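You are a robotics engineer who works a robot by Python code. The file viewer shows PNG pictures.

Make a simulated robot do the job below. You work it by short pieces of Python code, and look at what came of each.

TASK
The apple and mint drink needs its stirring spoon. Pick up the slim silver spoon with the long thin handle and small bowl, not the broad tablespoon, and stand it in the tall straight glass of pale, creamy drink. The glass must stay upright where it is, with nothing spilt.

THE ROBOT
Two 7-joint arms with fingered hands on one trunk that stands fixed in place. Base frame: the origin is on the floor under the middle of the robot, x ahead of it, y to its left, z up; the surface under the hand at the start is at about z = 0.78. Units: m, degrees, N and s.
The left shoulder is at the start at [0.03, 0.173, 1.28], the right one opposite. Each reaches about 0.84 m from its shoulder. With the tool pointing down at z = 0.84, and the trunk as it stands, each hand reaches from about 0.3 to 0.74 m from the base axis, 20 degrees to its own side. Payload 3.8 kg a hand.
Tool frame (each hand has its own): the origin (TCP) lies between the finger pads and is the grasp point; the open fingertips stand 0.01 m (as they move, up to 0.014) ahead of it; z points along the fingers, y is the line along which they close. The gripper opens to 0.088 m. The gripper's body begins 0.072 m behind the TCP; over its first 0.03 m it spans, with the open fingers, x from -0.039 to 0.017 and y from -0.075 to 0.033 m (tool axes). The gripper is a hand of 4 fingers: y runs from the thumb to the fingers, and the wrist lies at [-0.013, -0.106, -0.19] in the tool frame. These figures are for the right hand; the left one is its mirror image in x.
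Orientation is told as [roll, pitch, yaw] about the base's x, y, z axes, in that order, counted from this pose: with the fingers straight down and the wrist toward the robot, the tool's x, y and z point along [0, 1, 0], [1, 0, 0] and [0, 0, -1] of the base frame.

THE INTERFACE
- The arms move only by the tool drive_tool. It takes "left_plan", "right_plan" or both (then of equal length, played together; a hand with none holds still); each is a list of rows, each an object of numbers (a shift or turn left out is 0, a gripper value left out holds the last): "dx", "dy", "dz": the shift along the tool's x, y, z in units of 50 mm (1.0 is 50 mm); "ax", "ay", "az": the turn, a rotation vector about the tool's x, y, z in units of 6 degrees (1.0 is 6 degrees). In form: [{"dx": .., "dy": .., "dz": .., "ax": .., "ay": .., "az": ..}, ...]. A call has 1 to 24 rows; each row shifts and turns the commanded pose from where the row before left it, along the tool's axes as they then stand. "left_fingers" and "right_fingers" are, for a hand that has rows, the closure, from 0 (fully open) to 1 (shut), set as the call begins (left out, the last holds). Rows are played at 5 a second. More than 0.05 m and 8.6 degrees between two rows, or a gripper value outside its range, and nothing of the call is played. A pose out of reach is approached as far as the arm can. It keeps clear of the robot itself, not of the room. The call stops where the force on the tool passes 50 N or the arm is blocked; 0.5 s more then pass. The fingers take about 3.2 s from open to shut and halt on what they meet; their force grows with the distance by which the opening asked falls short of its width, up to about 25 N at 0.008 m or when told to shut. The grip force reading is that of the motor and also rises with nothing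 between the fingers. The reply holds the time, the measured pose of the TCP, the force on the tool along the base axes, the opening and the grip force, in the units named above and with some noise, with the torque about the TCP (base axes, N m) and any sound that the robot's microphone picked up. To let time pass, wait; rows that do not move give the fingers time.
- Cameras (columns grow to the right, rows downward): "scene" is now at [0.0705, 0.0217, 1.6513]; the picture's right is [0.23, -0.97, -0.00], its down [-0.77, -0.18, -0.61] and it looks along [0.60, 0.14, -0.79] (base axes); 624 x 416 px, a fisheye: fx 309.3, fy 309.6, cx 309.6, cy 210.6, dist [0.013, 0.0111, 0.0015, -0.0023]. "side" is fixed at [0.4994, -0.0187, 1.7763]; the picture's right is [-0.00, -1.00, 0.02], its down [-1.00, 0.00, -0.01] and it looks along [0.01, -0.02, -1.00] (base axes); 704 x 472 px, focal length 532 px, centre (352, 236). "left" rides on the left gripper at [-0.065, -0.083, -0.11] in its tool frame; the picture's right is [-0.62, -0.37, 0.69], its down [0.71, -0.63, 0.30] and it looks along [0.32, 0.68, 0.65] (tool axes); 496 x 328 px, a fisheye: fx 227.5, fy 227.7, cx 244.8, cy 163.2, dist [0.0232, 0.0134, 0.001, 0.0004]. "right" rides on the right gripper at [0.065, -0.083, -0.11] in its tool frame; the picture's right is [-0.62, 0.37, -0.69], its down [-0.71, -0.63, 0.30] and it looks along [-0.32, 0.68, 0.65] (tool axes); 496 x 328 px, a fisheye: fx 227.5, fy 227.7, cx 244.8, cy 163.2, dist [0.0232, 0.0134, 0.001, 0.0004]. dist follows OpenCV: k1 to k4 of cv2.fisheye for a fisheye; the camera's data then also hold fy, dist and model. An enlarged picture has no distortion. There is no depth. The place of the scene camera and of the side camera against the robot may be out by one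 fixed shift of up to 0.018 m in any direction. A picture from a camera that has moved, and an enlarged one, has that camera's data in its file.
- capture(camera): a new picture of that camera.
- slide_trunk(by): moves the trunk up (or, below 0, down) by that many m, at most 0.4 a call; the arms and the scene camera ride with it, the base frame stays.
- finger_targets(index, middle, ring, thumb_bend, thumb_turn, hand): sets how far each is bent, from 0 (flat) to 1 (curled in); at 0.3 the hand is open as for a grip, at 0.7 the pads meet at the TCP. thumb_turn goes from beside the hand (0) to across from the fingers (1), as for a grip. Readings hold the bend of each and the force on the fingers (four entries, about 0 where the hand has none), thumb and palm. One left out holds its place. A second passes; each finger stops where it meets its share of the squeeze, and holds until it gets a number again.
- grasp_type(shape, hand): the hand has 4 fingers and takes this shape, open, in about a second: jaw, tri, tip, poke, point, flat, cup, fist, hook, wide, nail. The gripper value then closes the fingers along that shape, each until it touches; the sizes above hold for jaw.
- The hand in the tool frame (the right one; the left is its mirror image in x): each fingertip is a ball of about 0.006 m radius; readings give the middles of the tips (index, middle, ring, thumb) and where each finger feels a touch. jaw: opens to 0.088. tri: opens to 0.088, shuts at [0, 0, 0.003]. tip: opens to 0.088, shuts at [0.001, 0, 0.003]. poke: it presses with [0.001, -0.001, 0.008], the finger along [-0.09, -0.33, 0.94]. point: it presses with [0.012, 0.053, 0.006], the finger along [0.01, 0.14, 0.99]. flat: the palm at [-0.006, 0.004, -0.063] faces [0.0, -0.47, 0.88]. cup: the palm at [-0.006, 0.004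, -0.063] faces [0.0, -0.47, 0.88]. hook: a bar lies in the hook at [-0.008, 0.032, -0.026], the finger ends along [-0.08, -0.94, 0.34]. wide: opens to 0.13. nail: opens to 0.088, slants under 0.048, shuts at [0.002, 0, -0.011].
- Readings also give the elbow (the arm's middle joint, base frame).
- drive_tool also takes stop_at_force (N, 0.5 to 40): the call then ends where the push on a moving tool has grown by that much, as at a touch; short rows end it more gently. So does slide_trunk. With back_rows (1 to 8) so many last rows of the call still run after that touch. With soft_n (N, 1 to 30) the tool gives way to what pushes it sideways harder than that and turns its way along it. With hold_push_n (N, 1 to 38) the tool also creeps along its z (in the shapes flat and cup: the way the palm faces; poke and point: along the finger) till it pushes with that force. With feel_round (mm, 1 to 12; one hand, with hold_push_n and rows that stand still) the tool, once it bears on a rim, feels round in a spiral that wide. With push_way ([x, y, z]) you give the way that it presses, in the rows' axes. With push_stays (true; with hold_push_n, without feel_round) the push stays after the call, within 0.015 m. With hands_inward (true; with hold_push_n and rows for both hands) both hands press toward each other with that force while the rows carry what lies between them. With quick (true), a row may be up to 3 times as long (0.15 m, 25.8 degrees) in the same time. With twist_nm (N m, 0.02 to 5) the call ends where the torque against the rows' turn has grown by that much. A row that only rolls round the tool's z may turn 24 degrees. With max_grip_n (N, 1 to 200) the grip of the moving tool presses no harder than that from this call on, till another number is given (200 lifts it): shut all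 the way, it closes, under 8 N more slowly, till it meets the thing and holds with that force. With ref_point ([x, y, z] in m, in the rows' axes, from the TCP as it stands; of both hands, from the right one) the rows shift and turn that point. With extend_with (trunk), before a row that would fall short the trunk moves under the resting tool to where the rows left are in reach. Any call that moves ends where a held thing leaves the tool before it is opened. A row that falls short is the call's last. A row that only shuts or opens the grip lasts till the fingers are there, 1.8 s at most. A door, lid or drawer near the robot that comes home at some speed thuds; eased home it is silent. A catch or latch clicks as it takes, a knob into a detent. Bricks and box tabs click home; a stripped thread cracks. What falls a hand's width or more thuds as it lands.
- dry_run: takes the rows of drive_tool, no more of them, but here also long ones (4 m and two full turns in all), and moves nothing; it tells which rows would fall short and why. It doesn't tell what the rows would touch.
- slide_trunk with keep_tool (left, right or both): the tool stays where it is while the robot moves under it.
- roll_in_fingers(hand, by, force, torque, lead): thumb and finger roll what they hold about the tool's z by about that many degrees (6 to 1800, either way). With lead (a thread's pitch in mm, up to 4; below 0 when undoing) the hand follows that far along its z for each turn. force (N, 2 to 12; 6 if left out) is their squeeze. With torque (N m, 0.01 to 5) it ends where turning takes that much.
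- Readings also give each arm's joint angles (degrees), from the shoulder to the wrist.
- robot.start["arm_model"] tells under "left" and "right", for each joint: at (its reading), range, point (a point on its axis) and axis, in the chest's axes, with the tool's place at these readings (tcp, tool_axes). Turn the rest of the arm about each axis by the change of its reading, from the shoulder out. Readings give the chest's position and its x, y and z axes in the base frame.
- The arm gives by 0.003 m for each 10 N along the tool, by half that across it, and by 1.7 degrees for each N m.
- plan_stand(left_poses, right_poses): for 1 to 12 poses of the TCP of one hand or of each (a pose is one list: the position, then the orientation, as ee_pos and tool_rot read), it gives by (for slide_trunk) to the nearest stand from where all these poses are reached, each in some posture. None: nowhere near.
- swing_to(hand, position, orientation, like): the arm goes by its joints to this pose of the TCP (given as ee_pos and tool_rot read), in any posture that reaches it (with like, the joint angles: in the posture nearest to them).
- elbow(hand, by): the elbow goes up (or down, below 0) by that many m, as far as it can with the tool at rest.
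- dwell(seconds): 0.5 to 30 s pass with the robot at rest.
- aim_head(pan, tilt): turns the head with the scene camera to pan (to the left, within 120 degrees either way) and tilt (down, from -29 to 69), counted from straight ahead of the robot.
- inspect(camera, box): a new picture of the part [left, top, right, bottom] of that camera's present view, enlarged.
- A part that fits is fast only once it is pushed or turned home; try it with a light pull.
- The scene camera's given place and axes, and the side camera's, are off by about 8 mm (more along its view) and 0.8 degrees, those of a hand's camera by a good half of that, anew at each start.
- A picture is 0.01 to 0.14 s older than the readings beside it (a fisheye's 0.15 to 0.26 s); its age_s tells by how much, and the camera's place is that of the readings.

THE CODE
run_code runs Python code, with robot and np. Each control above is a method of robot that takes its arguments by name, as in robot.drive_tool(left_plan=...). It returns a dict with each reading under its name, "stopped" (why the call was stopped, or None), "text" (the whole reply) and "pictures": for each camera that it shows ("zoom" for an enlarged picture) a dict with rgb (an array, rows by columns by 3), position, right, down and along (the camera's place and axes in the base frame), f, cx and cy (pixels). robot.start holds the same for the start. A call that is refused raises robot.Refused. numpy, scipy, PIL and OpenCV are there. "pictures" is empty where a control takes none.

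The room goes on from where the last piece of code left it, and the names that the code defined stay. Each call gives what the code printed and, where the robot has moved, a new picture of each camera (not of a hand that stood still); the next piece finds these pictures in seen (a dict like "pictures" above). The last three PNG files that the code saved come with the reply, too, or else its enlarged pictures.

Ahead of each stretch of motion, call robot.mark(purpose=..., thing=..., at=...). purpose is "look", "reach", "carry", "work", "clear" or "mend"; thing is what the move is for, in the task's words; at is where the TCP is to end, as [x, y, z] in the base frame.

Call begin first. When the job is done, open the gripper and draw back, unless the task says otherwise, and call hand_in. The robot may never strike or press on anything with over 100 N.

Request:
begin()

```text
The code runs in /workdir/runs/start0.
clock: 0.0
left_ee_pos: [0.4698, 0.2031, 1.1618]
left_tool_rot: [-0.1, -0.1, 0.0]
left_contact_force: [0.1, 0.6, -0.4]
left_wrist_torque: [-0.01, 0.0, 0.01]
left_gripper_width: 0.0876
left_gripper_force: 0.1
left_shape: jaw
left_bend: [0.3, 0.3, 0.3, 0.3, 0.97]
left_finger forces: [0.0, 0.0, 0.1, 0.1, 0.1, 0.1]
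left_fingertips: [[-0.0055, 0.0484, 0.0024], [0.0091, 0.0497, 0.0032], [0.0222, 0.0496, -0.001], [0.0005, -0.05, 0.0003]]
left_joint angles: [-25.3, 19.2, -31.9, 126.4, 71.1, -5.1, -81.2]
left_elbow: [0.1607, 0.2353, 1.57]
right_ee_pos: [0.5377, -0.2519, 1.2072]
right_tool_rot: [-0.1, 0.1, 0.0]
right_contact_force: [-0.5, -0.4, -1.4]
right_wrist_torque: [-0.02, 0.01, 0.0]
right_gripper_width: 0.0877
right_gripper_force: 0.0
right_shape: jaw
right_bend: [0.3, 0.3, 0.3, 0.3, 0.97]
right_finger forces: [0.1, 0.1, 0.1, 0.0, 0.0, 0.0]
right_fingertips: [[0.0053, 0.0489, 0.0018], [-0.0085, 0.0507, 0.0029], [-0.0226, 0.05, 0.0004], [-0.0001, -0.0502, 0.0014]]
right_joint angles: [-18.3, 22.8, -30.7, 106.4, -2.2, 13.8, -11.0]
right_elbow: [0.177, -0.2433, 1.557]
trunk travel left (down, up): [-0.286, 0.304]
chest position: [0.0011, -0.0002, 1.2791]
chest axes: [[1.0, -0.0002, -0.0003], [0.0002, 1.0, 0.0], [0.0003, 0.0, 1.0]]
head pan, tilt: [13.5, 52.0]
at 0 s; pictures: scene, right, left, side
```

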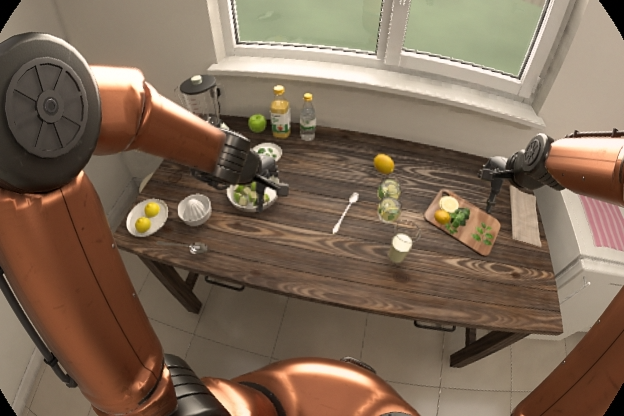

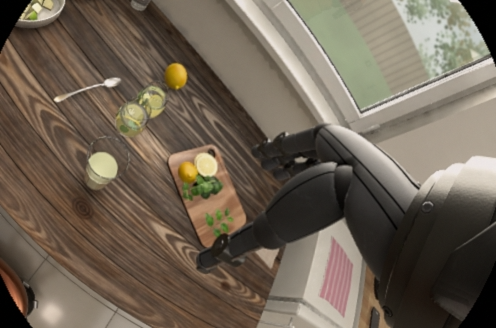

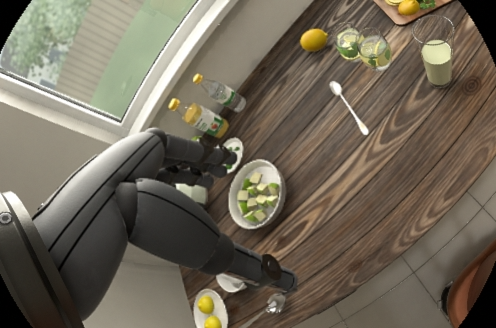

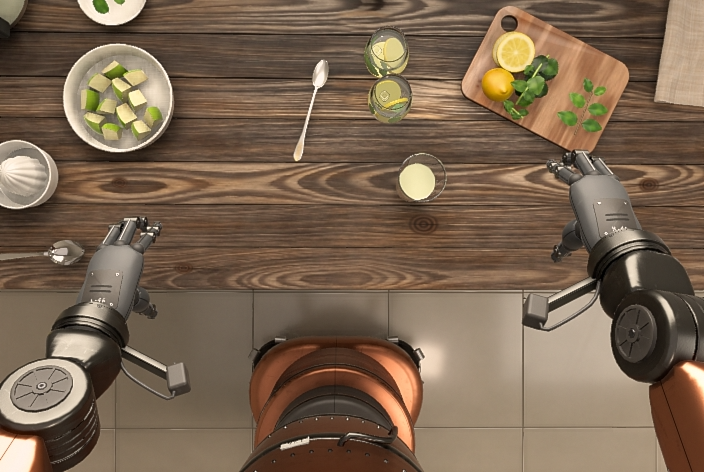

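```python
from PIL import Image
import json
print(robot.start.keys())
for k,v in robot.start['pictures'].items():
    print(k,{a:b for a,b in v.items() if a!='rgb'})
print(json.dumps(robot.start['arm_model']))
z1=robot.inspect(camera='side',box=[260,40,380,180])['pictures']['zoom']
z2=robot.inspect(camera='side',box=[370,130,470,220])['pictures']['zoom']
z3=robot.inspect(camera='scene',box=[320,170,440,280])['pictures']['zoom']
for z in (z1,z2,z3): print(z['rgb'].shape,{a:b for a,b in z.items() if a!='rgb'})
```

```text
dict_keys(['stopped', 'text', 'clock', 'left_ee_pos', 'left_tool_rot', 'left_contact_force', 'left_wrist_torque', 'left_gripper_width', 'left_gripper_force', 'left_shape', 'left_bend', 'left_finger forces', 'left_fingertips', 'left_joint angles', 'left_elbow', 'right_ee_pos', 'right_tool_rot', 'right_contact_force', 'right_wrist_torque', 'right_gripper_width', 'right_gripper_force', 'right_shape', 'right_bend', 'right_finger forces', 'right_fingertips', 'right_joint angles', 'right_elbow', 'trunk travel left (down, up)', 'chest position', 'chest axes', 'head pan, tilt', 'pictures', 'arm_model'])
scene {'position': array([0.0705, 0.0217, 1.6513]), 'right': array([ 2.336e-01, -9.723e-01, -1.000e-04]), 'down': array([-0.7668, -0.1842, -0.6149]), 'along': array([ 0.5979,  0.1437, -0.7886]), 'f': 309.3, 'cx': 309.6, 'cy': 210.6, 'fy': 309.6, 'dist': array([ 0.013 ,  0.0111,  0.0015, -0.0023]), 'model': 'fisheye', 'age_s': 0.213}
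right {'position': array([ 0.4553, -0.1871,  1.3168]), 'right': array([ 0.368 , -0.6205,  0.6925]), 'down': array([-0.6294, -0.7144, -0.3058]), 'along': array([ 0.6845, -0.3234, -0.6534]), 'f': 227.5, 'cx': 244.8, 'cy': 163.2, 'fy': 227.7, 'dist': array([0.0232, 0.0134, 0.001 , 0.0004]), 'model': 'fisheye', 'age_s': 0.191}
left {'position': array([0.3869, 0.1382, 1.2706]), 'right': array([-0.3692, -0.6188, -0.6934]), 'down': array([-0.6285,  0.7159, -0.3042]), 'along': array([ 0.6847,  0.3235, -0.6532]), 'f': 227.5, 'cx': 244.8, 'cy': 163.2, 'fy': 227.7, 'dist': array([0.0232, 0.0134, 0.001 , 0.0004]), 'model': 'fisheye', 'age_s': 0.198}
side {'position': array([ 0.4994, -0.0187,  1.7763]), 'right': array([-2.000e-04, -9.998e-01,  1.910e-02]), 'down': array([-0.9999,  0.    , -0.0131]), 'along': array([ 0.0131, -0.0191, -0.9997]), 'f': 532.5, 'cx': 352.0, 'cy': 236.0, 'age_s': 0.085}
{"left": {"at": [-25.32, 19.17, -31.94, 126.38, 71.1, -5.14, -81.17], "range": [[-129.0, 129.0], [-84.0, 118.0], [-147.0, 147.0], [2.0, 147.0], [-164.0, 164.0], [-115.0, 115.0], [-172.0, 172.0]], "point": [[0.0297, 0.1192, -0.1483], [0.0297, 0.1735, 0.0003], [0.0583, 0.192, 0.0908], [0.159, 0.2365, 0.291], [0.2437, 0.2342, 0.2348], [0.363, 0.2163, 0.0723], [0.4052, 0.2163, 0.0165]], "axis": [[-0.0002, 0.3429, 0.9394], [0.4278, 0.8491, -0.3098], [-0.2966, -0.192, -0.9355], [-0.0887, 0.9809, -0.1731], [-0.5897, 0.0884, 0.8028], [-0.7882, 0.1537, -0.5959], [-0.6031, -0.0002, 0.7977]], "slides": [false, false, false, false, false, false, false], "tcp": [0.4692, 0.2037, -0.1174], "tool_axes": [[0.0, 1.0, 0.0002], [1.0, 0.0, 0.0016], [0.0016, 0.0002, -1.0]]}, "right": {"at": [-18.31, 22.77, -30.72, 106.43, -2.24, 13.82, -11.04], "range": [[-129.0, 129.0], [-84.0, 118.0], [-147.0, 147.0], [2.0, 147.0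], [-164.0, 164.0], [-115.0, 115.0], [-172.0, 172.0]], "point": [[0.0297, -0.1192, -0.1483], [0.0297, -0.1734, 0.0003], [0.0652, -0.193, 0.0881], [0.1805, -0.2424, 0.279], [0.2757, -0.2547, 0.2456], [0.4319, -0.264, 0.1173], [0.474, -0.264, 0.0614]], "axis": [[0.0002, 0.3429, -0.9394], [-0.3142, 0.8918, 0.3255], [0.3673, -0.2019, 0.9079], [0.1771, 0.9735, 0.1449], [0.7719, -0.0461, -0.6341], [0.1531, 0.9815, 0.1151], [0.6021, -0.0003, -0.7984]], "slides": [false, false, false, false, false, false, false], "tcp": [0.5379, -0.2515, -0.0725], "tool_axes": [[0.0003, 1.0, -0.0002], [1.0, -0.0003, 0.0004], [0.0004, -0.0001, -1.0]]}}
(472, 704, 3) {'position': array([ 0.4994, -0.0187,  1.7763]), 'right': array([-2.000e-04, -9.998e-01,  1.910e-02]), 'down': array([-0.9999,  0.    , -0.0131]), 'along': array([ 0.0131, -0.0191, -0.9997]), 'f': 1795.3, 'cx': 459.9, 'cy': 660.8, 'age_s': 0.085}
(472, 704, 3) {'position': array([ 0.4994, -0.0187,  1.7763]), 'right': array([-2.000e-04, -9.998e-01,  1.910e-02]), 'down': array([-0.9999,  0.    , -0.0131]), 'along': array([ 0.0131, -0.0191, -0.9997]), 'f': 2792.7, 'cx': -4.6, 'cy': 555.9, 'age_s': 0.085}
(624, 624, 3) {'position': array([0.0705, 0.0217, 1.6513]), 'right': array([ 2.336e-01, -9.723e-01, -1.000e-04]), 'down': array([-0.7668, -0.1842, -0.6149]), 'along': array([ 0.5979,  0.1437, -0.7886]), 'f': 1481.1, 'cx': -49.8, 'cy': 236.4, 'age_s': 0.213}
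at 0 s; pictures: 002_zoom.png, 003_zoom.png, 004_zoom.png
```

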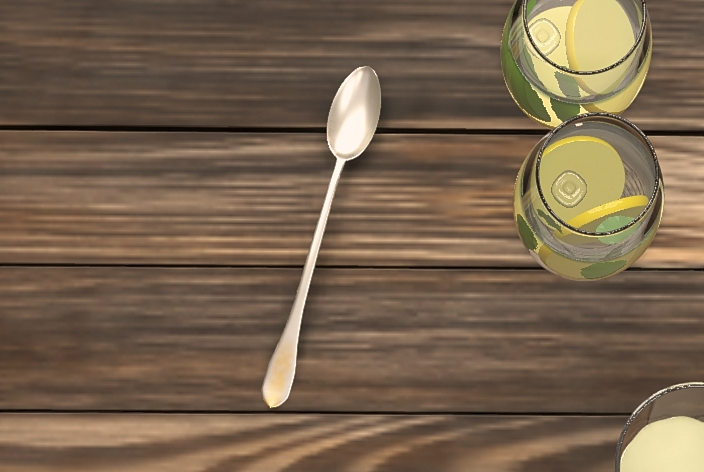

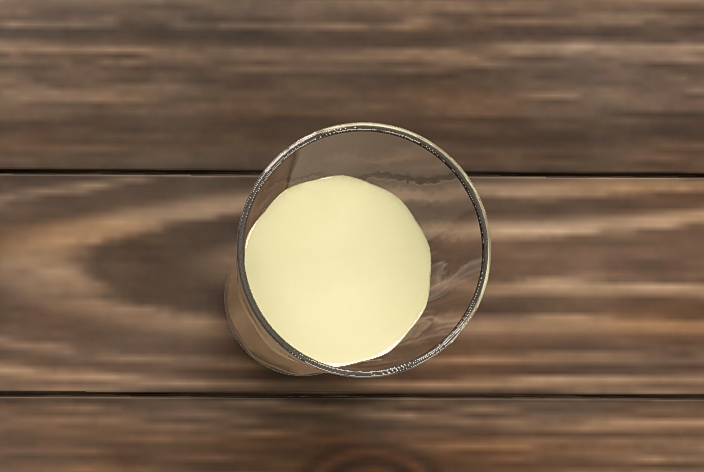

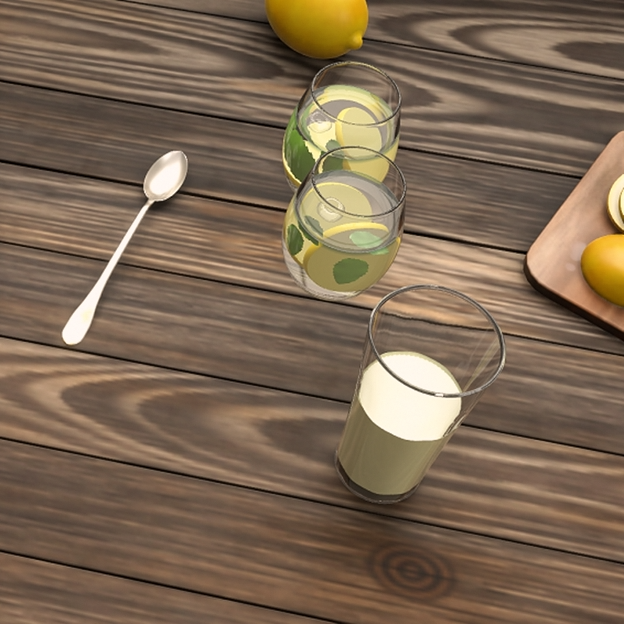

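```python
z4=robot.inspect(camera='right',box=[40,60,160,200])['pictures']['zoom']
z5=robot.inspect(camera='left',box=[310,60,390,150])['pictures']['zoom']
z6=robot.inspect(camera='left',box=[390,5,480,100])['pictures']['zoom']
for z in (z4,z5,z6): print(z['rgb'].shape,{a:b for a,b in z.items() if a!='rgb'})
```

```text
(496, 496, 3) {'position': array([ 0.4553, -0.1871,  1.3168]), 'right': array([ 0.368 , -0.6205,  0.6925]), 'down': array([-0.6294, -0.7144, -0.3058]), 'along': array([ 0.6845, -0.3234, -0.6534]), 'f': 538.4, 'cx': 707.0, 'cy': 367.1, 'age_s': 0.191}
(496, 496, 3) {'position': array([0.3869, 0.1382, 1.2706]), 'right': array([-0.3692, -0.6188, -0.6934]), 'down': array([-0.6285,  0.7159, -0.3042]), 'along': array([ 0.6847,  0.3235, -0.6532]), 'f': 991.9, 'cx': -289.2, 'cy': 555.0, 'age_s': 0.198}
(496, 496, 3) {'position': array([0.3869, 0.1382, 1.2706]), 'right': array([-0.3692, -0.6188, -0.6934]), 'down': array([-0.6285,  0.7159, -0.3042]), 'along': array([ 0.6847,  0.3235, -0.6532]), 'f': 272.9, 'cx': -89.3, 'cy': 585.0, 'age_s': 0.198}
at 0 s; pictures: 005_zoom.png, 006_zoom.png, 007_zoom.png
```

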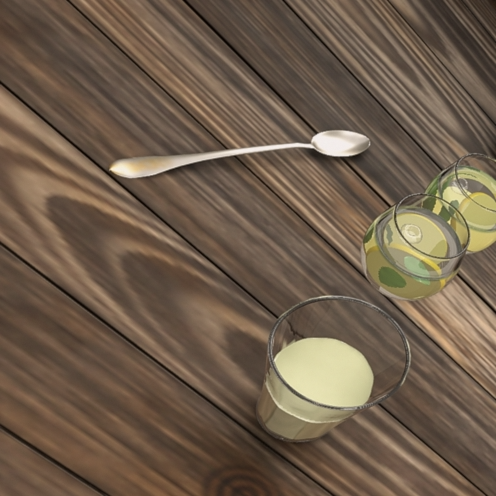

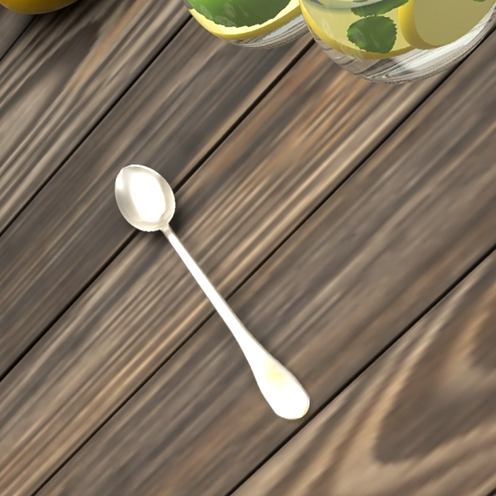

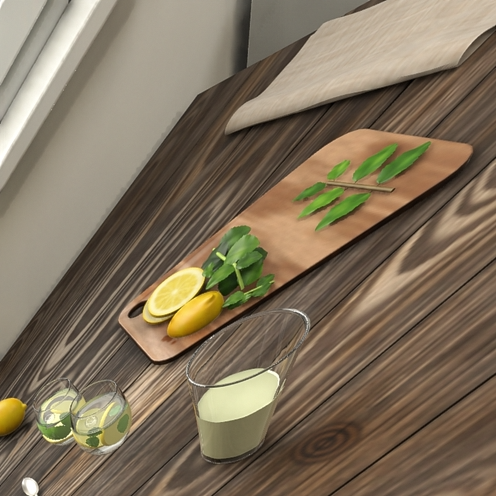

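```python
import cv2
from scipy.optimize import least_squares
from scipy.spatial.transform import Rotation as Rot
def ray(c,u,v):
    if c.get('model')=='fisheye':
        K=np.array([[c['f'],0,c['cx']],[0,c['fy'],c['cy']],[0,0,1]])
        x,y=cv2.fisheye.undistortPoints(np.array([[[u,v]]],float),K,np.array(c['dist']))[0,0]
    else: x,y=(u-c['cx'])/c['f'],(v-c['cy'])/c['f']
    d=c['along']+x*c['right']+y*c['down']
    return np.array(c['position']),d/np.linalg.norm(d)
def proj(c,P):
    P=np.atleast_2d(P)-c['position']
    q=np.stack([P@c['right'],P@c['down'],P@c['along']],1)
    if c.get('model')=='fisheye':
        r=np.hypot(q[:,0],q[:,1]); th=np.arctan2(r,q[:,2]); k=c['dist']
        td=th*(1+k[0]*th**2+k[1]*th**4+k[2]*th**6+k[3]*th**8)
        return np.stack([c['cx']+c['f']*td*q[:,0]/r,c['cy']+c['fy']*td*q[:,1]/r],1)
    return np.stack([c['cx']+c['f']*q[:,0]/q[:,2],c['cy']+c['f']*q[:,1]/q[:,2]],1)
def tri(obs):
    A=np.zeros((3,3));b=np.zeros(3);rs=[]
    for c,u,v in obs:
        o,d=ray(c,u,v);M=np.eye(3)-np.outer(d,d);A+=M;b+=M@o;rs.append((o,M))
    p=np.linalg.solve(A,b)
    return p,[round(float(np.linalg.norm(M@(p-o))),4) for o,M in rs]
def onz(c,u,v,z):
    o,d=ray(c,u,v);return o+d*(z-o[2])/d[2]
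np.set_printoptions(precision=4,suppress=True)
pts={'tip':[(z1,366,66),(z3,180,151),(z4,370,143),(z5,124,166)],
'neck':[(z1,341,160),(z3,151,201),(z4,312,145.5),(z5,164.5,229)],
'end':[(z1,271,408),(z3,68,344),(z4,109,169),(z5,303,417)]}
for k,o in pts.items():
    print(k,tri(o),tri(o[2:]))
    for ob in o: print('   ',onz(*ob,0.785))
rim={'side':(z2,[(364,124),(490,250),(364,376),(239,250),(453,161),(275,161)]),
'scene':(z3,[(425,286),(505,352),(448,396),(369,328)]),
'right':(z4,[(330,296),(410,355),(345,409),(268,345)]),
'left':(z6,[(288,309),(309,325),(205,386),(187,372)])}
def circ(p,n=720):
    a=np.linspace(0,2*np.pi,n);return np.stack([p[0]+p[3]*np.cos(a),p[1]+p[3]*np.sin(a),p[2]+0*a],1)
def res(p,keys):
    r=[]
    for k in keys:
        c,ps=rim[k]
        for u,v in ps:
            q=onz(c,u,v,p[2]); r.append(np.hypot(*(q[:2]-p[:2]))-p[3])
    return r
for keys in (list(rim),['right','left'],['side','scene']):
    s=least_squares(res,[0.6,-0.14,0.92,0.04],args=(keys,));print(keys,s.x,np.abs(s.fun).max())
```

```text
tip (array([0.8433, 0.0159, 0.7909]), [0.0035, 0.0099, 0.0062, 0.0041]) (array([0.8478, 0.0119, 0.7866]), [0.0027, 0.0027])
    [0.842  0.0143 0.785 ]
    [0.8508 0.0257 0.785 ]
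    [0.8522 0.0137 0.785 ]
    [0.8457 0.0113 0.785 ]
neck (array([0.7919, 0.0317, 0.7883]), [0.0048, 0.0082, 0.0065, 0.0042]) (array([0.7963, 0.0297, 0.7843]), [0.0046, 0.0046])
    [0.7897 0.0281 0.785 ]
    [0.7957 0.0399 0.785 ]
    [0.8012 0.0316 0.785 ]
    [0.7899 0.0295 0.785 ]
end (array([0.6556, 0.0704, 0.7807]), [0.0044, 0.0066, 0.0069, 0.0049]) (array([0.6582, 0.0691, 0.7781]), [0.0055, 0.0055])
    [0.652  0.0667 0.785 ]
    [0.6535 0.0768 0.785 ]
    [0.6613 0.0681 0.785 ]
    [0.6483 0.0692 0.785 ]
['side', 'scene', 'right', 'left'] [ 0.6041 -0.1453  0.9384  0.0382] 0.006411019845581033
['right', 'left'] [ 0.6073 -0.1484  0.9361  0.0388] 0.005318113469319215
['side', 'scene'] [ 0.6027 -0.1433  0.9394  0.0381] 0.004043009687433048
at 0 s; pictures: none, as the robot has not moved
```

```python
R0=np.array([[0,1,0],[1,0,0],[0,0,-1.]]).T
def Rof(rpy): return Rot.from_euler('xyz',rpy,degrees=True).as_matrix()@R0
def rpy(R): return Rot.from_matrix(R@R0.T).as_euler('xyz',degrees=True)
def Rz(a): return Rot.from_euler('z',a,degrees=True).as_matrix()
def Ry(a): return Rot.from_euler('y',a,degrees=True).as_matrix()
def Rx(a): return Rot.from_euler('x',a,degrees=True).as_matrix()
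E=np.array([0.655,0.069,0.782]);T=np.array([0.845,0.014,0.79]);u=(T-E);u[2]=0;u/=np.linalg.norm(u)
hd=np.degrees(np.arctan2(u[1],u[0]));print(hd)
G=E+0.028*u
for tilt in (0,10,15,20,25,30):
    R=Rz(hd+90)@R0@Ry(-tilt)
    r=robot.plan_stand(right_poses=[list(G)+list(rpy(R))])
    print('R',tilt,rpy(R),G+R@[-0.013,-0.106,-0.19],r['text'])
    R=Rz(hd-90)@R0@Ry(tilt)
    r=robot.plan_stand(left_poses=[list(G)+list(rpy(R))])
    print('L',tilt,rpy(R),G+R@[0.013,-0.106,-0.19],r['text'])
a=robot.inspect(camera='right',box=[48,65,128,115])['pictures']['zoom']
b=robot.inspect(camera='right',box=[180,110,340,290])['pictures']['zoom']
c=robot.inspect(camera='side',box=[510,130,704,350])['pictures']['zoom']
```

```text
-16.144338780283487
R 0 [ 0.      0.     73.8557] [ 0.6649 -0.0442  0.972 ] by: None
L 0 [   0.        0.     -106.1443] [0.7239 0.1594 0.972 ] by: None
R 10 [-10.       0.      73.8557] [ 0.633  -0.035   0.9714] by: None
L 10 [  10.        0.     -106.1443] [0.692  0.1686 0.9714] by: None
R 15 [-15.       0.      73.8557] [ 0.6172 -0.0304  0.9689] by: None
L 15 [  15.        0.     -106.1443] [0.6762 0.1732 0.9689] by: None
R 20 [-20.       0.      73.8557] [ 0.6017 -0.0259  0.965 ] by: None
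L 20 [  20.        0.     -106.1443] [0.6607 0.1777 0.965 ] by: None
R 25 [-25.       0.      73.8557] [ 0.5866 -0.0216  0.9597] by: -0.2
L 25 [  25.        0.     -106.1443] [0.6456 0.1821 0.9597] by: None
R 30 [-30.       0.      73.8557] [ 0.572  -0.0173  0.953 ] by: -0.2
L 30 [  30.        0.     -106.1443] [0.6309 0.1863 0.953 ] by: None
at 0 s; pictures: scene, side, 020_zoom.png, 021_zoom.png, 022_zoom.png
```

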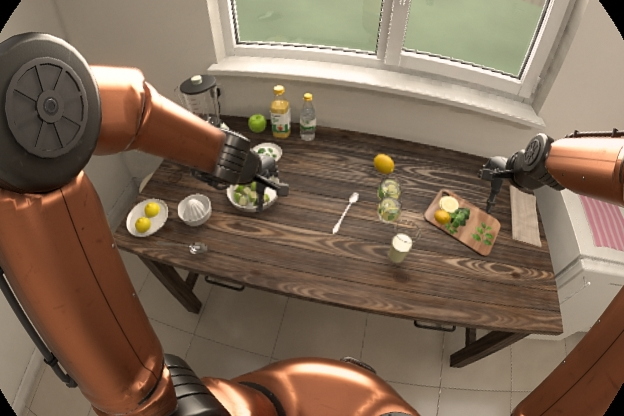

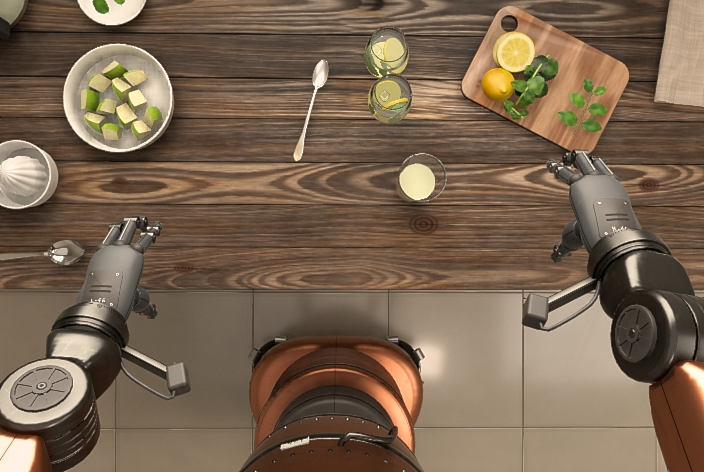

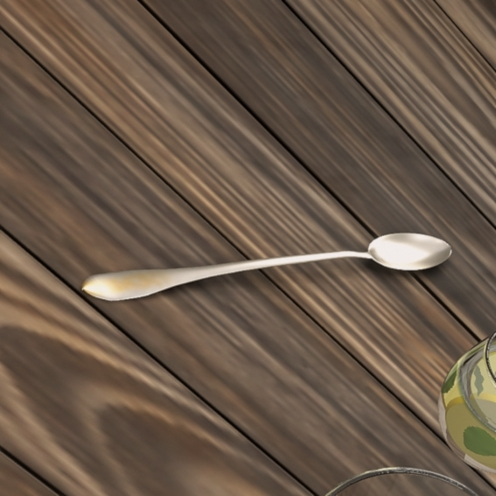

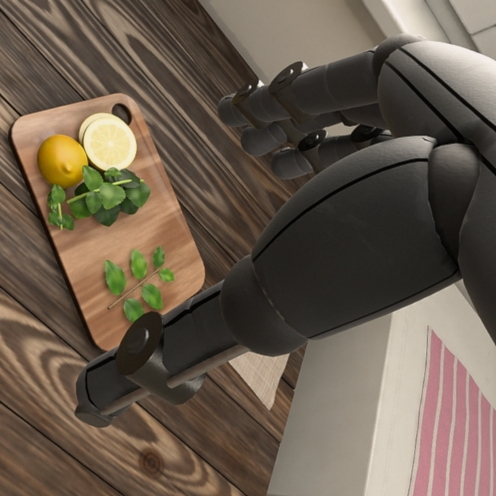

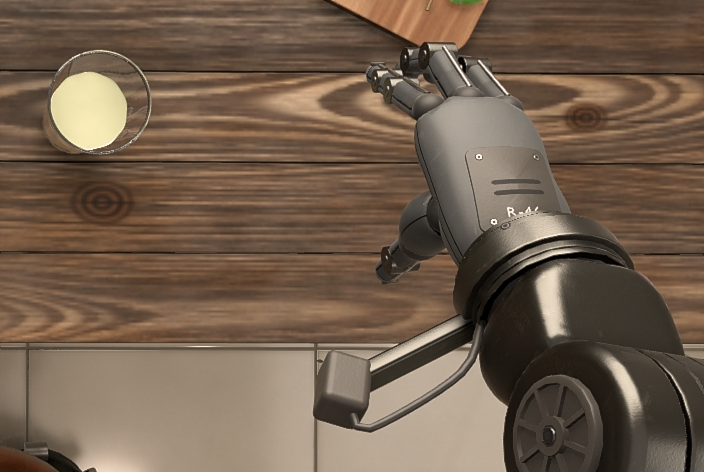

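```python
AM=robot.start['arm_model']['right']
def fk(q,chest):
    Rm=np.eye(3);t=np.zeros(3);pts=[]
    for i in range(7):
        p=Rm@np.array(AM['point'][i])+t;ax=Rm@np.array(AM['axis'][i]);ax/=np.linalg.norm(ax)
        Q=Rot.from_rotvec(ax*np.radians(q[i]-AM['at'][i])).as_matrix()
        pts.append(p+chest)
        Rm=Q@Rm;t=Q@(t-p)+p
    return Rm@np.array(AM['tcp'])+t+chest,Rm@np.array(AM['tool_axes']).T,np.array(pts)
lo,hi=np.array(AM['range']).T
def ik(P,R,chest,q0):
    def f(q):
        p,r,_=fk(q,chest)
        return np.r_[(p-P)*1000,np.degrees(Rot.from_matrix(r@R.T).as_rotvec())*3,0.003*(q-q0)]
    s=least_squares(f,np.clip(q0,lo+1,hi-1),bounds=(lo,hi))
    return s.x,np.linalg.norm(s.fun[:6])
q0=np.array(AM['at'])
for dz in (-0.2,-0.24,-0.28):
  ch=np.array([0.001,0,1.279+dz])
  for skew in (0,10,20):
    for tilt in (10,15,20,25,30):
        R=Rz(hd+90-skew)@R0@Ry(-tilt)
        P=G+R@np.array([-0.002,0,0.008])
        q,e=ik(P,R,ch,q0)
        _,_,pt=fk(q,ch)
        print(dz,skew,tilt,np.round(q),round(e,1),pt[3].round(3),pt[5].round(3))
```

```text
-0.2 0 10 [ -8.  98.   6.  13.   8.  48. -79.] 4.9 [ 0.341 -0.102  1.019] [ 0.628 -0.037  0.963]
-0.2 0 15 [-22. 101. -70.  29. -83. -52.  82.] 0.0 [ 0.334 -0.065  1.043] [ 0.621 -0.031  0.961]
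-0.2 0 20 [-27.  96. -60.  41. -85. -45.  69.] 0.0 [ 0.328 -0.045  1.07 ] [ 0.606 -0.027  0.958]
-0.2 0 25 [-29.  92. -52.  49. -84. -38.  57.] 0.0 [ 0.325 -0.038  1.09 ] [ 0.591 -0.023  0.953]
-0.2 0 30 [ -3.  82.  16.  55. -27.   9. -65.] 0.0 [ 0.354 -0.151  1.097] [ 0.577 -0.019  0.947]
-0.2 10 10 [ -9.  91.   4.  29.   6.  36. -68.] 0.0 [ 0.348 -0.112  1.058] [ 0.62  -0.026  0.964]
-0.2 10 15 [-28.  97. -63.  40. -86. -44.  84.] 0.0 [ 0.326 -0.04   1.067] [ 0.606 -0.019  0.961]
-0.2 10 20 [ -8.  84.   8.  47. -12.  17. -59.] 0.0 [ 0.351 -0.127  1.095] [ 0.592 -0.013  0.958]
-0.2 10 25 [ -9.  82.   6.  53. -21.  10. -51.] 0.0 [ 0.35  -0.125  1.107] [ 0.578 -0.006  0.953]
-0.2 10 30 [-13.  81.  -1.  58. -27.   2. -41.] 0.0 [ 0.346 -0.111  1.119] [0.565 0.001 0.947]
-0.2 20 10 [-10.  87.   2.  39.  -1.  25. -52.] 0.0 [ 0.349 -0.113  1.084] [ 0.606 -0.014  0.964]
-0.2 20 15 [-11.  84.   1.  46.  -8.  18. -47.] 0.0 [ 0.348 -0.111  1.098] [ 0.593 -0.005  0.961]
-0.2 20 20 [-14.  83.  -3.  51. -14.  12. -40.] 0.0 [ 0.346 -0.103  1.111] [0.58  0.004 0.958]
-0.2 20 25 [-18.  82. -10.  55. -18.   6. -32.] 0.0 [ 0.34  -0.086  1.121] [0.568 0.013 0.953]
-0.2 20 30 [-24.  83. -19.  58. -17.   0. -26.] 0.0 [ 0.331 -0.062  1.127] [0.556 0.022 0.947]
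-0.24 0 10 [-10.  95.  -5.  13.  19.  53. -78.] 0.8 [ 0.345 -0.102  1.   ] [ 0.635 -0.036  0.963]
-0.24 0 15 [-26.  95. -67.  36. -86. -54.  80.] 0.0 [ 0.332 -0.053  1.038] [ 0.621 -0.031  0.961]
-0.24 0 20 [-30.  91. -59.  46. -88. -47.  70.] 0.0 [ 0.325 -0.039  1.062] [ 0.606 -0.027  0.958]
-0.24 0 25 [-32.  88. -52.  53. -87. -39.  59.] 0.0 [ 0.32  -0.034  1.081] [ 0.591 -0.023  0.953]
-0.24 0 30 [ -5.  77.  14.  59. -25.  11. -64.] 0.0 [ 0.351 -0.154  1.089] [ 0.577 -0.019  0.947]
-0.24 10 10 [ -9.  84.   5.  36.   4.  35. -65.] 0.0 [ 0.35  -0.12   1.055] [ 0.62  -0.026  0.964]
-0.24 10 15 [ -9.  81.   7.  45.  -4.  26. -63.] 0.0 [ 0.35  -0.128  1.074] [ 0.606 -0.019  0.961]
-0.24 10 20 [-34.  90. -57.  52. -89. -39.  76.] 0.0 [ 0.316 -0.023  1.075] [ 0.592 -0.012  0.958]
-0.24 10 25 [-11.  77.   5.  57. -19.  11. -51.] 0.0 [ 0.346 -0.127  1.099] [ 0.578 -0.006  0.953]
-0.24 10 30 [-15.  76.  -1.  61. -25.   4. -42.] 0.0 [ 0.342 -0.114  1.11 ] [0.565 0.001 0.947]
-0.24 20 10 [-12.  81.   2.  44.  -2.  26. -50.] 0.0 [ 0.348 -0.117  1.077] [ 0.606 -0.014  0.964]
-0.24 20 15 [-13.  79.   0.  50.  -7.  20. -45.] 0.0 [ 0.345 -0.114  1.091] [ 0.593 -0.005  0.961]
-0.24 20 20 [-16.  77.  -4.  55. -13.  13. -39.] 0.0 [ 0.341 -0.105  1.102] [0.58  0.004 0.958]
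-0.24 20 25 [-20.  77. -10.  59. -17.   8. -33.] 0.0 [ 0.335 -0.089  1.112] [0.568 0.013 0.953]
-0.24 20 30 [-25.  77. -18.  62. -17.   2. -27.] 0.0 [ 0.326 -0.066  1.118] [0.556 0.022 0.947]
-0.28 0 10 [-11.  86.   1.  23.  11.  51. -76.] 0.0 [ 0.349 -0.111  1.006] [ 0.636 -0.036  0.964]
-0.28 0 15 [ -9.  79.   8.  39.   3.  38. -76.] 0.0 [ 0.349 -0.13   1.042] [ 0.621 -0.031  0.961]
-0.28 0 20 [-32.  87. -60.  48. -90. -49.  72.] 0.0 [ 0.32  -0.035  1.048] [ 0.606 -0.027  0.958]
-0.28 0 25 [-34.  84. -54.  55. -89. -42.  62.] 0.0 [ 0.314 -0.03   1.066] [ 0.591 -0.023  0.953]
-0.28 0 30 [-35.  80. -47.  61. -87. -34.  51.] 0.0 [ 0.311 -0.033  1.083] [ 0.577 -0.019  0.947]
-0.28 10 10 [-11.  79.   4.  39.   4.  37. -63.] 0.0 [ 0.348 -0.123  1.045] [ 0.62  -0.026  0.964]
-0.28 10 15 [-11.  76.   6.  47.  -3.  29. -61.] 0.0 [ 0.346 -0.129  1.062] [ 0.606 -0.019  0.961]
-0.28 10 20 [-11.  74.   6.  54. -10.  21. -57.] 0.0 [ 0.343 -0.132  1.076] [ 0.592 -0.013  0.958]
-0.28 10 25 [-13.  72.   4.  59. -17.  14. -51.] 0.0 [ 0.34  -0.129  1.087] [ 0.578 -0.006  0.953]
-0.28 10 30 [-16.  71.  -1.  64. -23.   7. -44.] 0.0 [ 0.335 -0.118  1.098] [0.565 0.001 0.947]
-0.28 20 10 [-13.  76.   0.  47.  -1.  29. -48.] 0.0 [ 0.344 -0.119  1.065] [ 0.606 -0.014  0.964]
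-0.28 20 15 [-15.  74.  -1.  52.  -6.  22. -44.] 0.0 [ 0.34  -0.115  1.078] [ 0.593 -0.005  0.961]
-0.28 20 20 [-18.  73.  -4.  57. -11.  16. -39.] 0.0 [ 0.335 -0.107  1.089] [0.58  0.004 0.958]
-0.28 20 25 [-21.  72. -10.  61. -15.  11. -34.] 0.0 [ 0.329 -0.093  1.099] [0.568 0.013 0.953]
-0.28 20 30 [-26.  72. -17.  64. -17.   5. -28.] 0.0 [ 0.32  -0.072  1.105] [0.556 0.022 0.947]
at 0 s; pictures: none, as the robot has not moved
```

```python
def pose(r): return np.array(r['right_ee_pos']),Rof(r['right_tool_rot'])
def rows_from(P,R,poses):
    rows=[]
    for p,r in poses:
        d=R.T@(p-P)/0.05; a=np.degrees(Rot.from_matrix(R.T@r).as_rotvec())/6
        rows.append(dict(dx=float(d[0]),dy=float(d[1]),dz=float(d[2]),ax=float(a[0]),ay=float(a[1]),az=float(a[2])))
        P,R=p,r
    return rows
def slerp(Ra,Rb,s): return Ra@Rot.from_rotvec(s*Rot.from_matrix(Ra.T@Rb).as_rotvec()).as_matrix()
def ease(t): return 0.5*t+0.5*(3*t*t-2*t**3)
def line(P,R,P1,R1,n): return [(P+(P1-P)*ease(t),slerp(R,R1,ease(t))) for t in np.arange(1,n+1)/n]
def show(r):
    print('stopped',r['stopped'],'clock',r['clock'])
    for k in r:
        if k.startswith('right_') or k.startswith('chest p'): print(' ',k,r[k])
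cur=robot.start
Rg=Rz(hd+90)@R0@Ry(-25)
Ppre=G+np.array([-0.025,0.005,0.085])
P,R=pose(cur)
plan=rows_from(P,R,line(P,R,Ppre+[0,0,0.24],Rg,14))
print(robot.dry_run(right_plan=plan)['text'])
```

```text
every row is in reach
right fingertips at the last pose, as now bent (base frame): [[0.668, 0.115, 1.103], [0.681, 0.112, 1.108], [0.692, 0.109, 1.117], [0.644, 0.019, 1.106]]
at 0 s; pictures: scene, side
```

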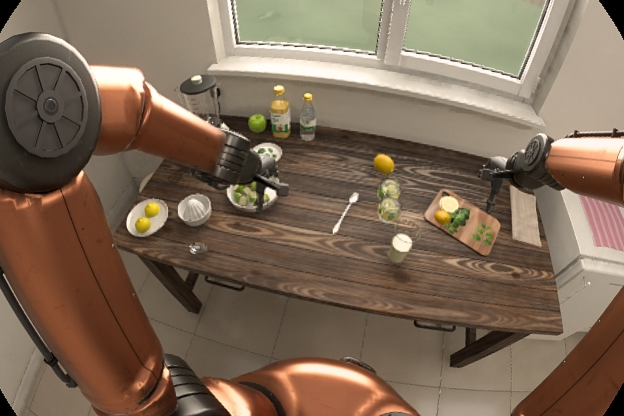

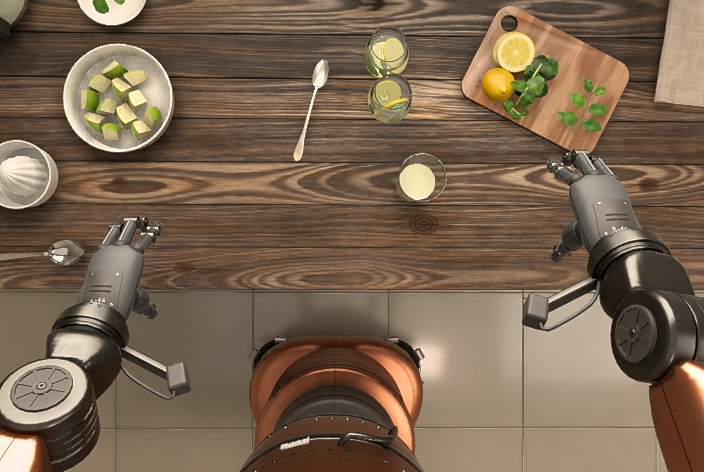

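```python
robot.mark(purpose='reach',thing='slim silver spoon',at=[float(x) for x in G])
r=robot.grasp_type(shape='nail',hand='right');show(r)
cur=robot.drive_tool(right_plan=plan,right_fingers=0.68);show(cur)
cur1=cur
h1=robot.capture(camera='right')['pictures']['right']
print(proj(h1,[E,T,[0.604,-0.145,0.938]]))
```

```text
stopped None clock 0.9
  right_ee_pos [0.5378, -0.2518, 1.2072]
  right_tool_rot [-0.1, 0.1, 0.0]
  right_contact_force [-0.3, 0.0, 0.0]
  right_wrist_torque [-0.01, -0.01, -0.04]
  right_gripper_width 0.0882
  right_gripper_force 0.1
  right_shape nail
  right_bend [0.31, 0.9, 0.92, 0.33, 0.97]
  right_finger forces [0.0, 0.0, 0.0, 0.0, 0.1, 0.1]
  right_fingertips [[0.0003, 0.0489, 0.0023], [-0.0077, -0.0032, -0.0345], [-0.0215, -0.0059, -0.0423], [-0.0001, -0.0502, 0.0014]]
  right_joint angles [-18.3, 22.8, -30.7, 106.4, -2.2, 13.8, -11.0]
  right_elbow [0.177, -0.2433, 1.557]
  chest position [0.0011, -0.0002, 1.2791]
stopped None clock 4.2
  right_ee_pos [0.6601, 0.0666, 1.1072]
  right_tool_rot [-25.0, 0.2, 73.5]
  right_contact_force [-0.2, -0.2, -0.4]
  right_wrist_torque [0.03, -0.01, -0.04]
  right_gripper_width 0.0275
  right_gripper_force 0.0
  right_shape nail
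  right_bend [0.68, 0.93, 0.95, 0.5, 1.0]
  right_finger forces [0.1, 0.0, 0.1, 0.0, 0.0, 0.0]
  right_fingertips [[0.0021, 0.0201, -0.0092], [-0.0079, -0.0035, -0.0398], [-0.0205, -0.0063, -0.046], [0.0014, -0.0195, -0.0115]]
  right_joint angles [-7.1, 64.1, 16.4, 67.0, -25.6, 19.3, -55.5]
  right_elbow [0.331, -0.1646, 1.4021]
  chest position [0.0012, -0.0002, 1.2791]
[[ 63.0671 172.7664]
 [129.344  246.4223]
 [-15.5626 349.0695]]
at 4 s; pictures: scene, right, side
```

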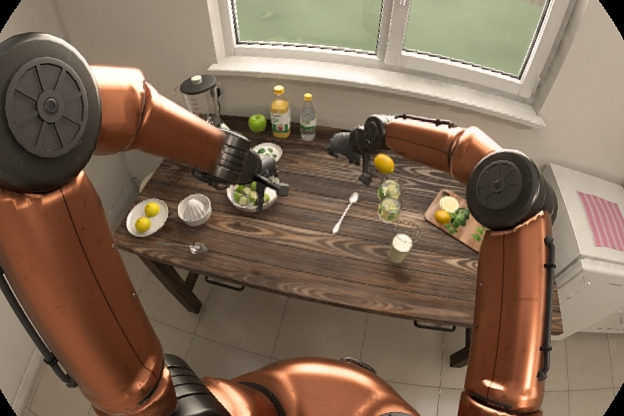

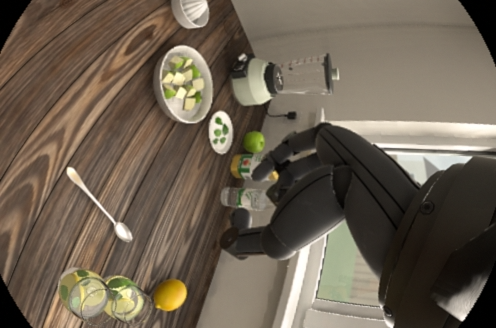

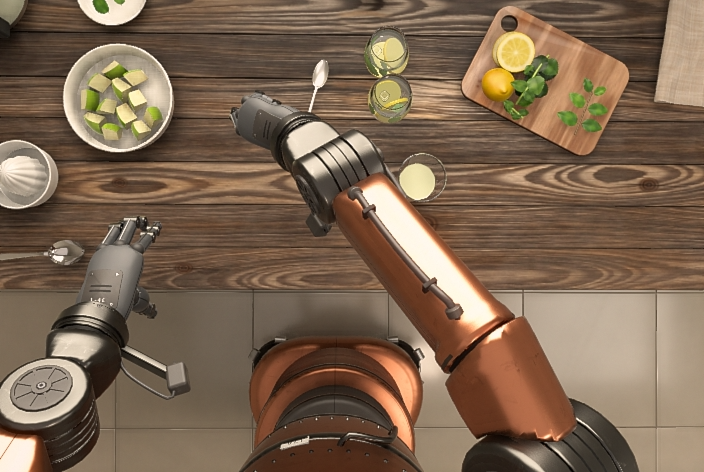

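```python
s1=robot.inspect(camera='right',box=[55,155,145,250])['pictures']['zoom']
f1=robot.inspect(camera='right',box=[200,140,320,270])['pictures']['zoom']
P,R=pose(cur)
tips=np.array(cur['right_fingertips'])
print(proj(f1,P+tips@R.T))
cur=robot.slide_trunk(by=-0.24);show(cur)
cur2=cur
h2=robot.capture(camera='right')['pictures']['right']
pp=proj(h2,[E,T]);print(pp)
s2=robot.inspect(camera='right',box=[int(pp[:,0].min()-25),int(pp[:,1].min()-30),int(pp[:,0].max()+25),min(328,int(pp[:,1].max()+20))])['pictures']['zoom']
```

```text
[[227.1618 145.2043]
 [357.1035 241.9106]
 [431.2136 301.6346]
 [159.3197 310.3871]]
stopped None clock 7.7
  right_ee_pos [0.6606, 0.0657, 0.8665]
  right_tool_rot [-25.0, 0.1, 73.5]
  right_contact_force [-0.3, 0.1, 0.0]
  right_wrist_torque [0.02, 0.0, 0.01]
  right_gripper_width 0.0275
  right_gripper_force 0.1
  right_shape nail
  right_bend [0.68, 0.93, 0.95, 0.5, 1.0]
  right_finger forces [0.0, 0.1, 0.0, 0.0, 0.0, 0.0]
  right_fingertips [[0.0021, 0.0201, -0.0092], [-0.0079, -0.0035, -0.0398], [-0.0205, -0.0063, -0.046], [0.0014, -0.0195, -0.0115]]
  right_joint angles [-7.0, 64.0, 16.6, 67.2, -26.1, 19.3, -55.1]
  right_elbow [0.3339, -0.1652, 1.1614]
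  chest position [0.0009, -0.0001, 1.0407]
[[148.6244 187.9553]
 [228.4567 285.3777]]
at 8 s; pictures: scene, right, left, side, 030_zoom.png, 031_zoom.png, 034_zoom.png
```

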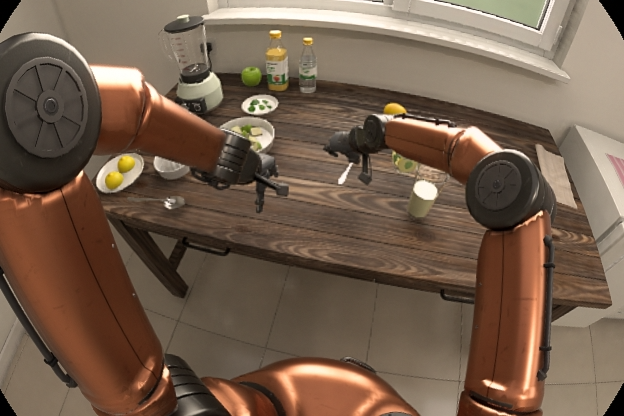

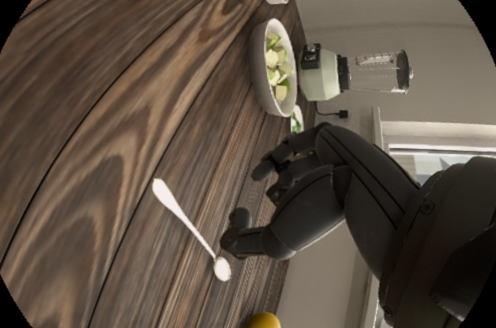

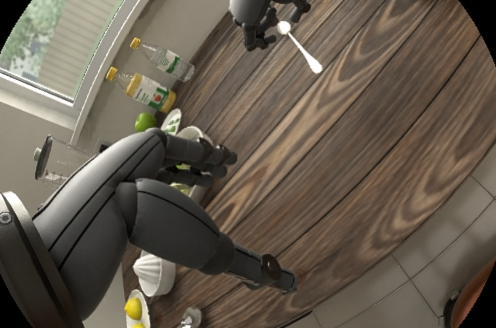

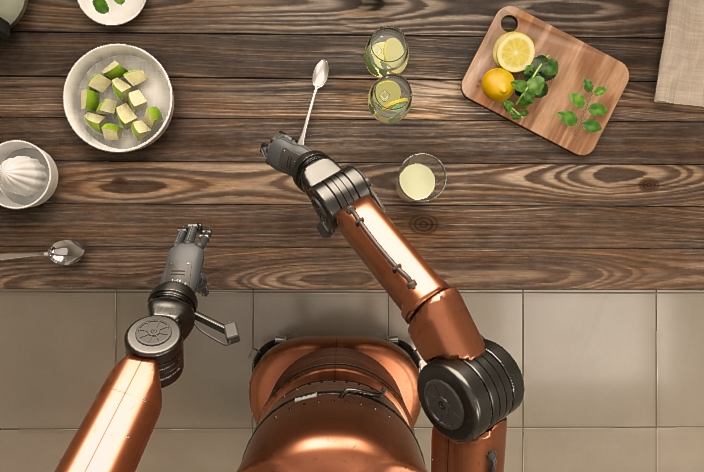

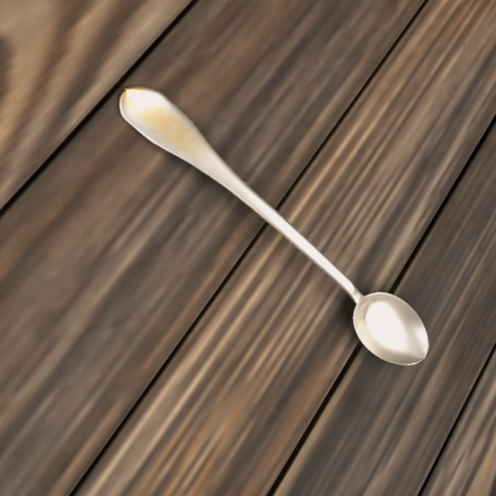

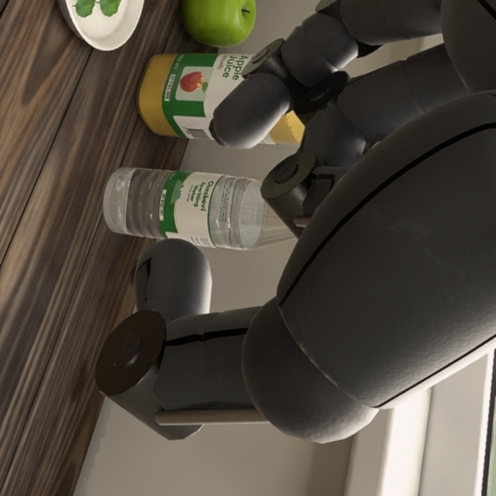

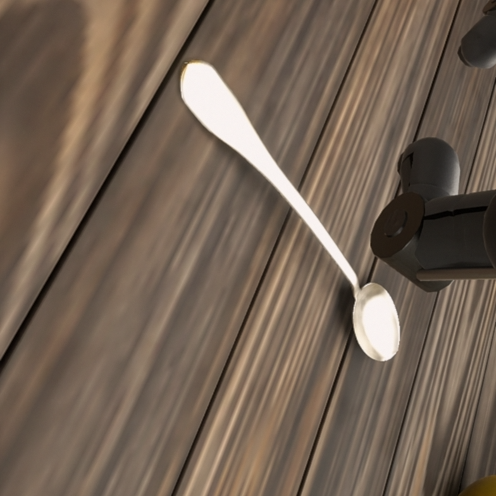

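```python
l2=robot.inspect(camera='left',box=[230,0,340,90])['pictures']['zoom']
c2=robot.inspect(camera='scene',box=[315,125,385,195])['pictures']['zoom']
g2=robot.inspect(camera='scene',box=[395,150,465,225])['pictures']['zoom']
P,R=pose(cur);W=P+np.array(cur['right_fingertips'])@R.T
print(W)
for c_ in (l2,c2,s2): print(proj(c_,W[[0,3]]),proj(c_,[E,T]),c_['f'])
```

```text
[[0.6608 0.0866 0.8739]
 [0.6504 0.0652 0.9059]
 [0.658  0.06   0.9169]
 [0.6492 0.0488 0.8764]]
[[184.1495 272.6731]
 [278.6846 164.6895]] [[358.0931 395.4181]
 [206.8904 180.2553]] 813.1
[[216.9003 310.4585]
 [323.8668 346.3795]] [[242.7368 516.55  ]
 [456.2163 193.035 ]] 2327.8
[[460.4917  67.1968]
 [406.1076 193.9931]] [[168.182   88.0836]
 [392.7676 376.0151]] 606.5
at 8 s; pictures: 036_zoom.png, 037_zoom.png, 038_zoom.png
```

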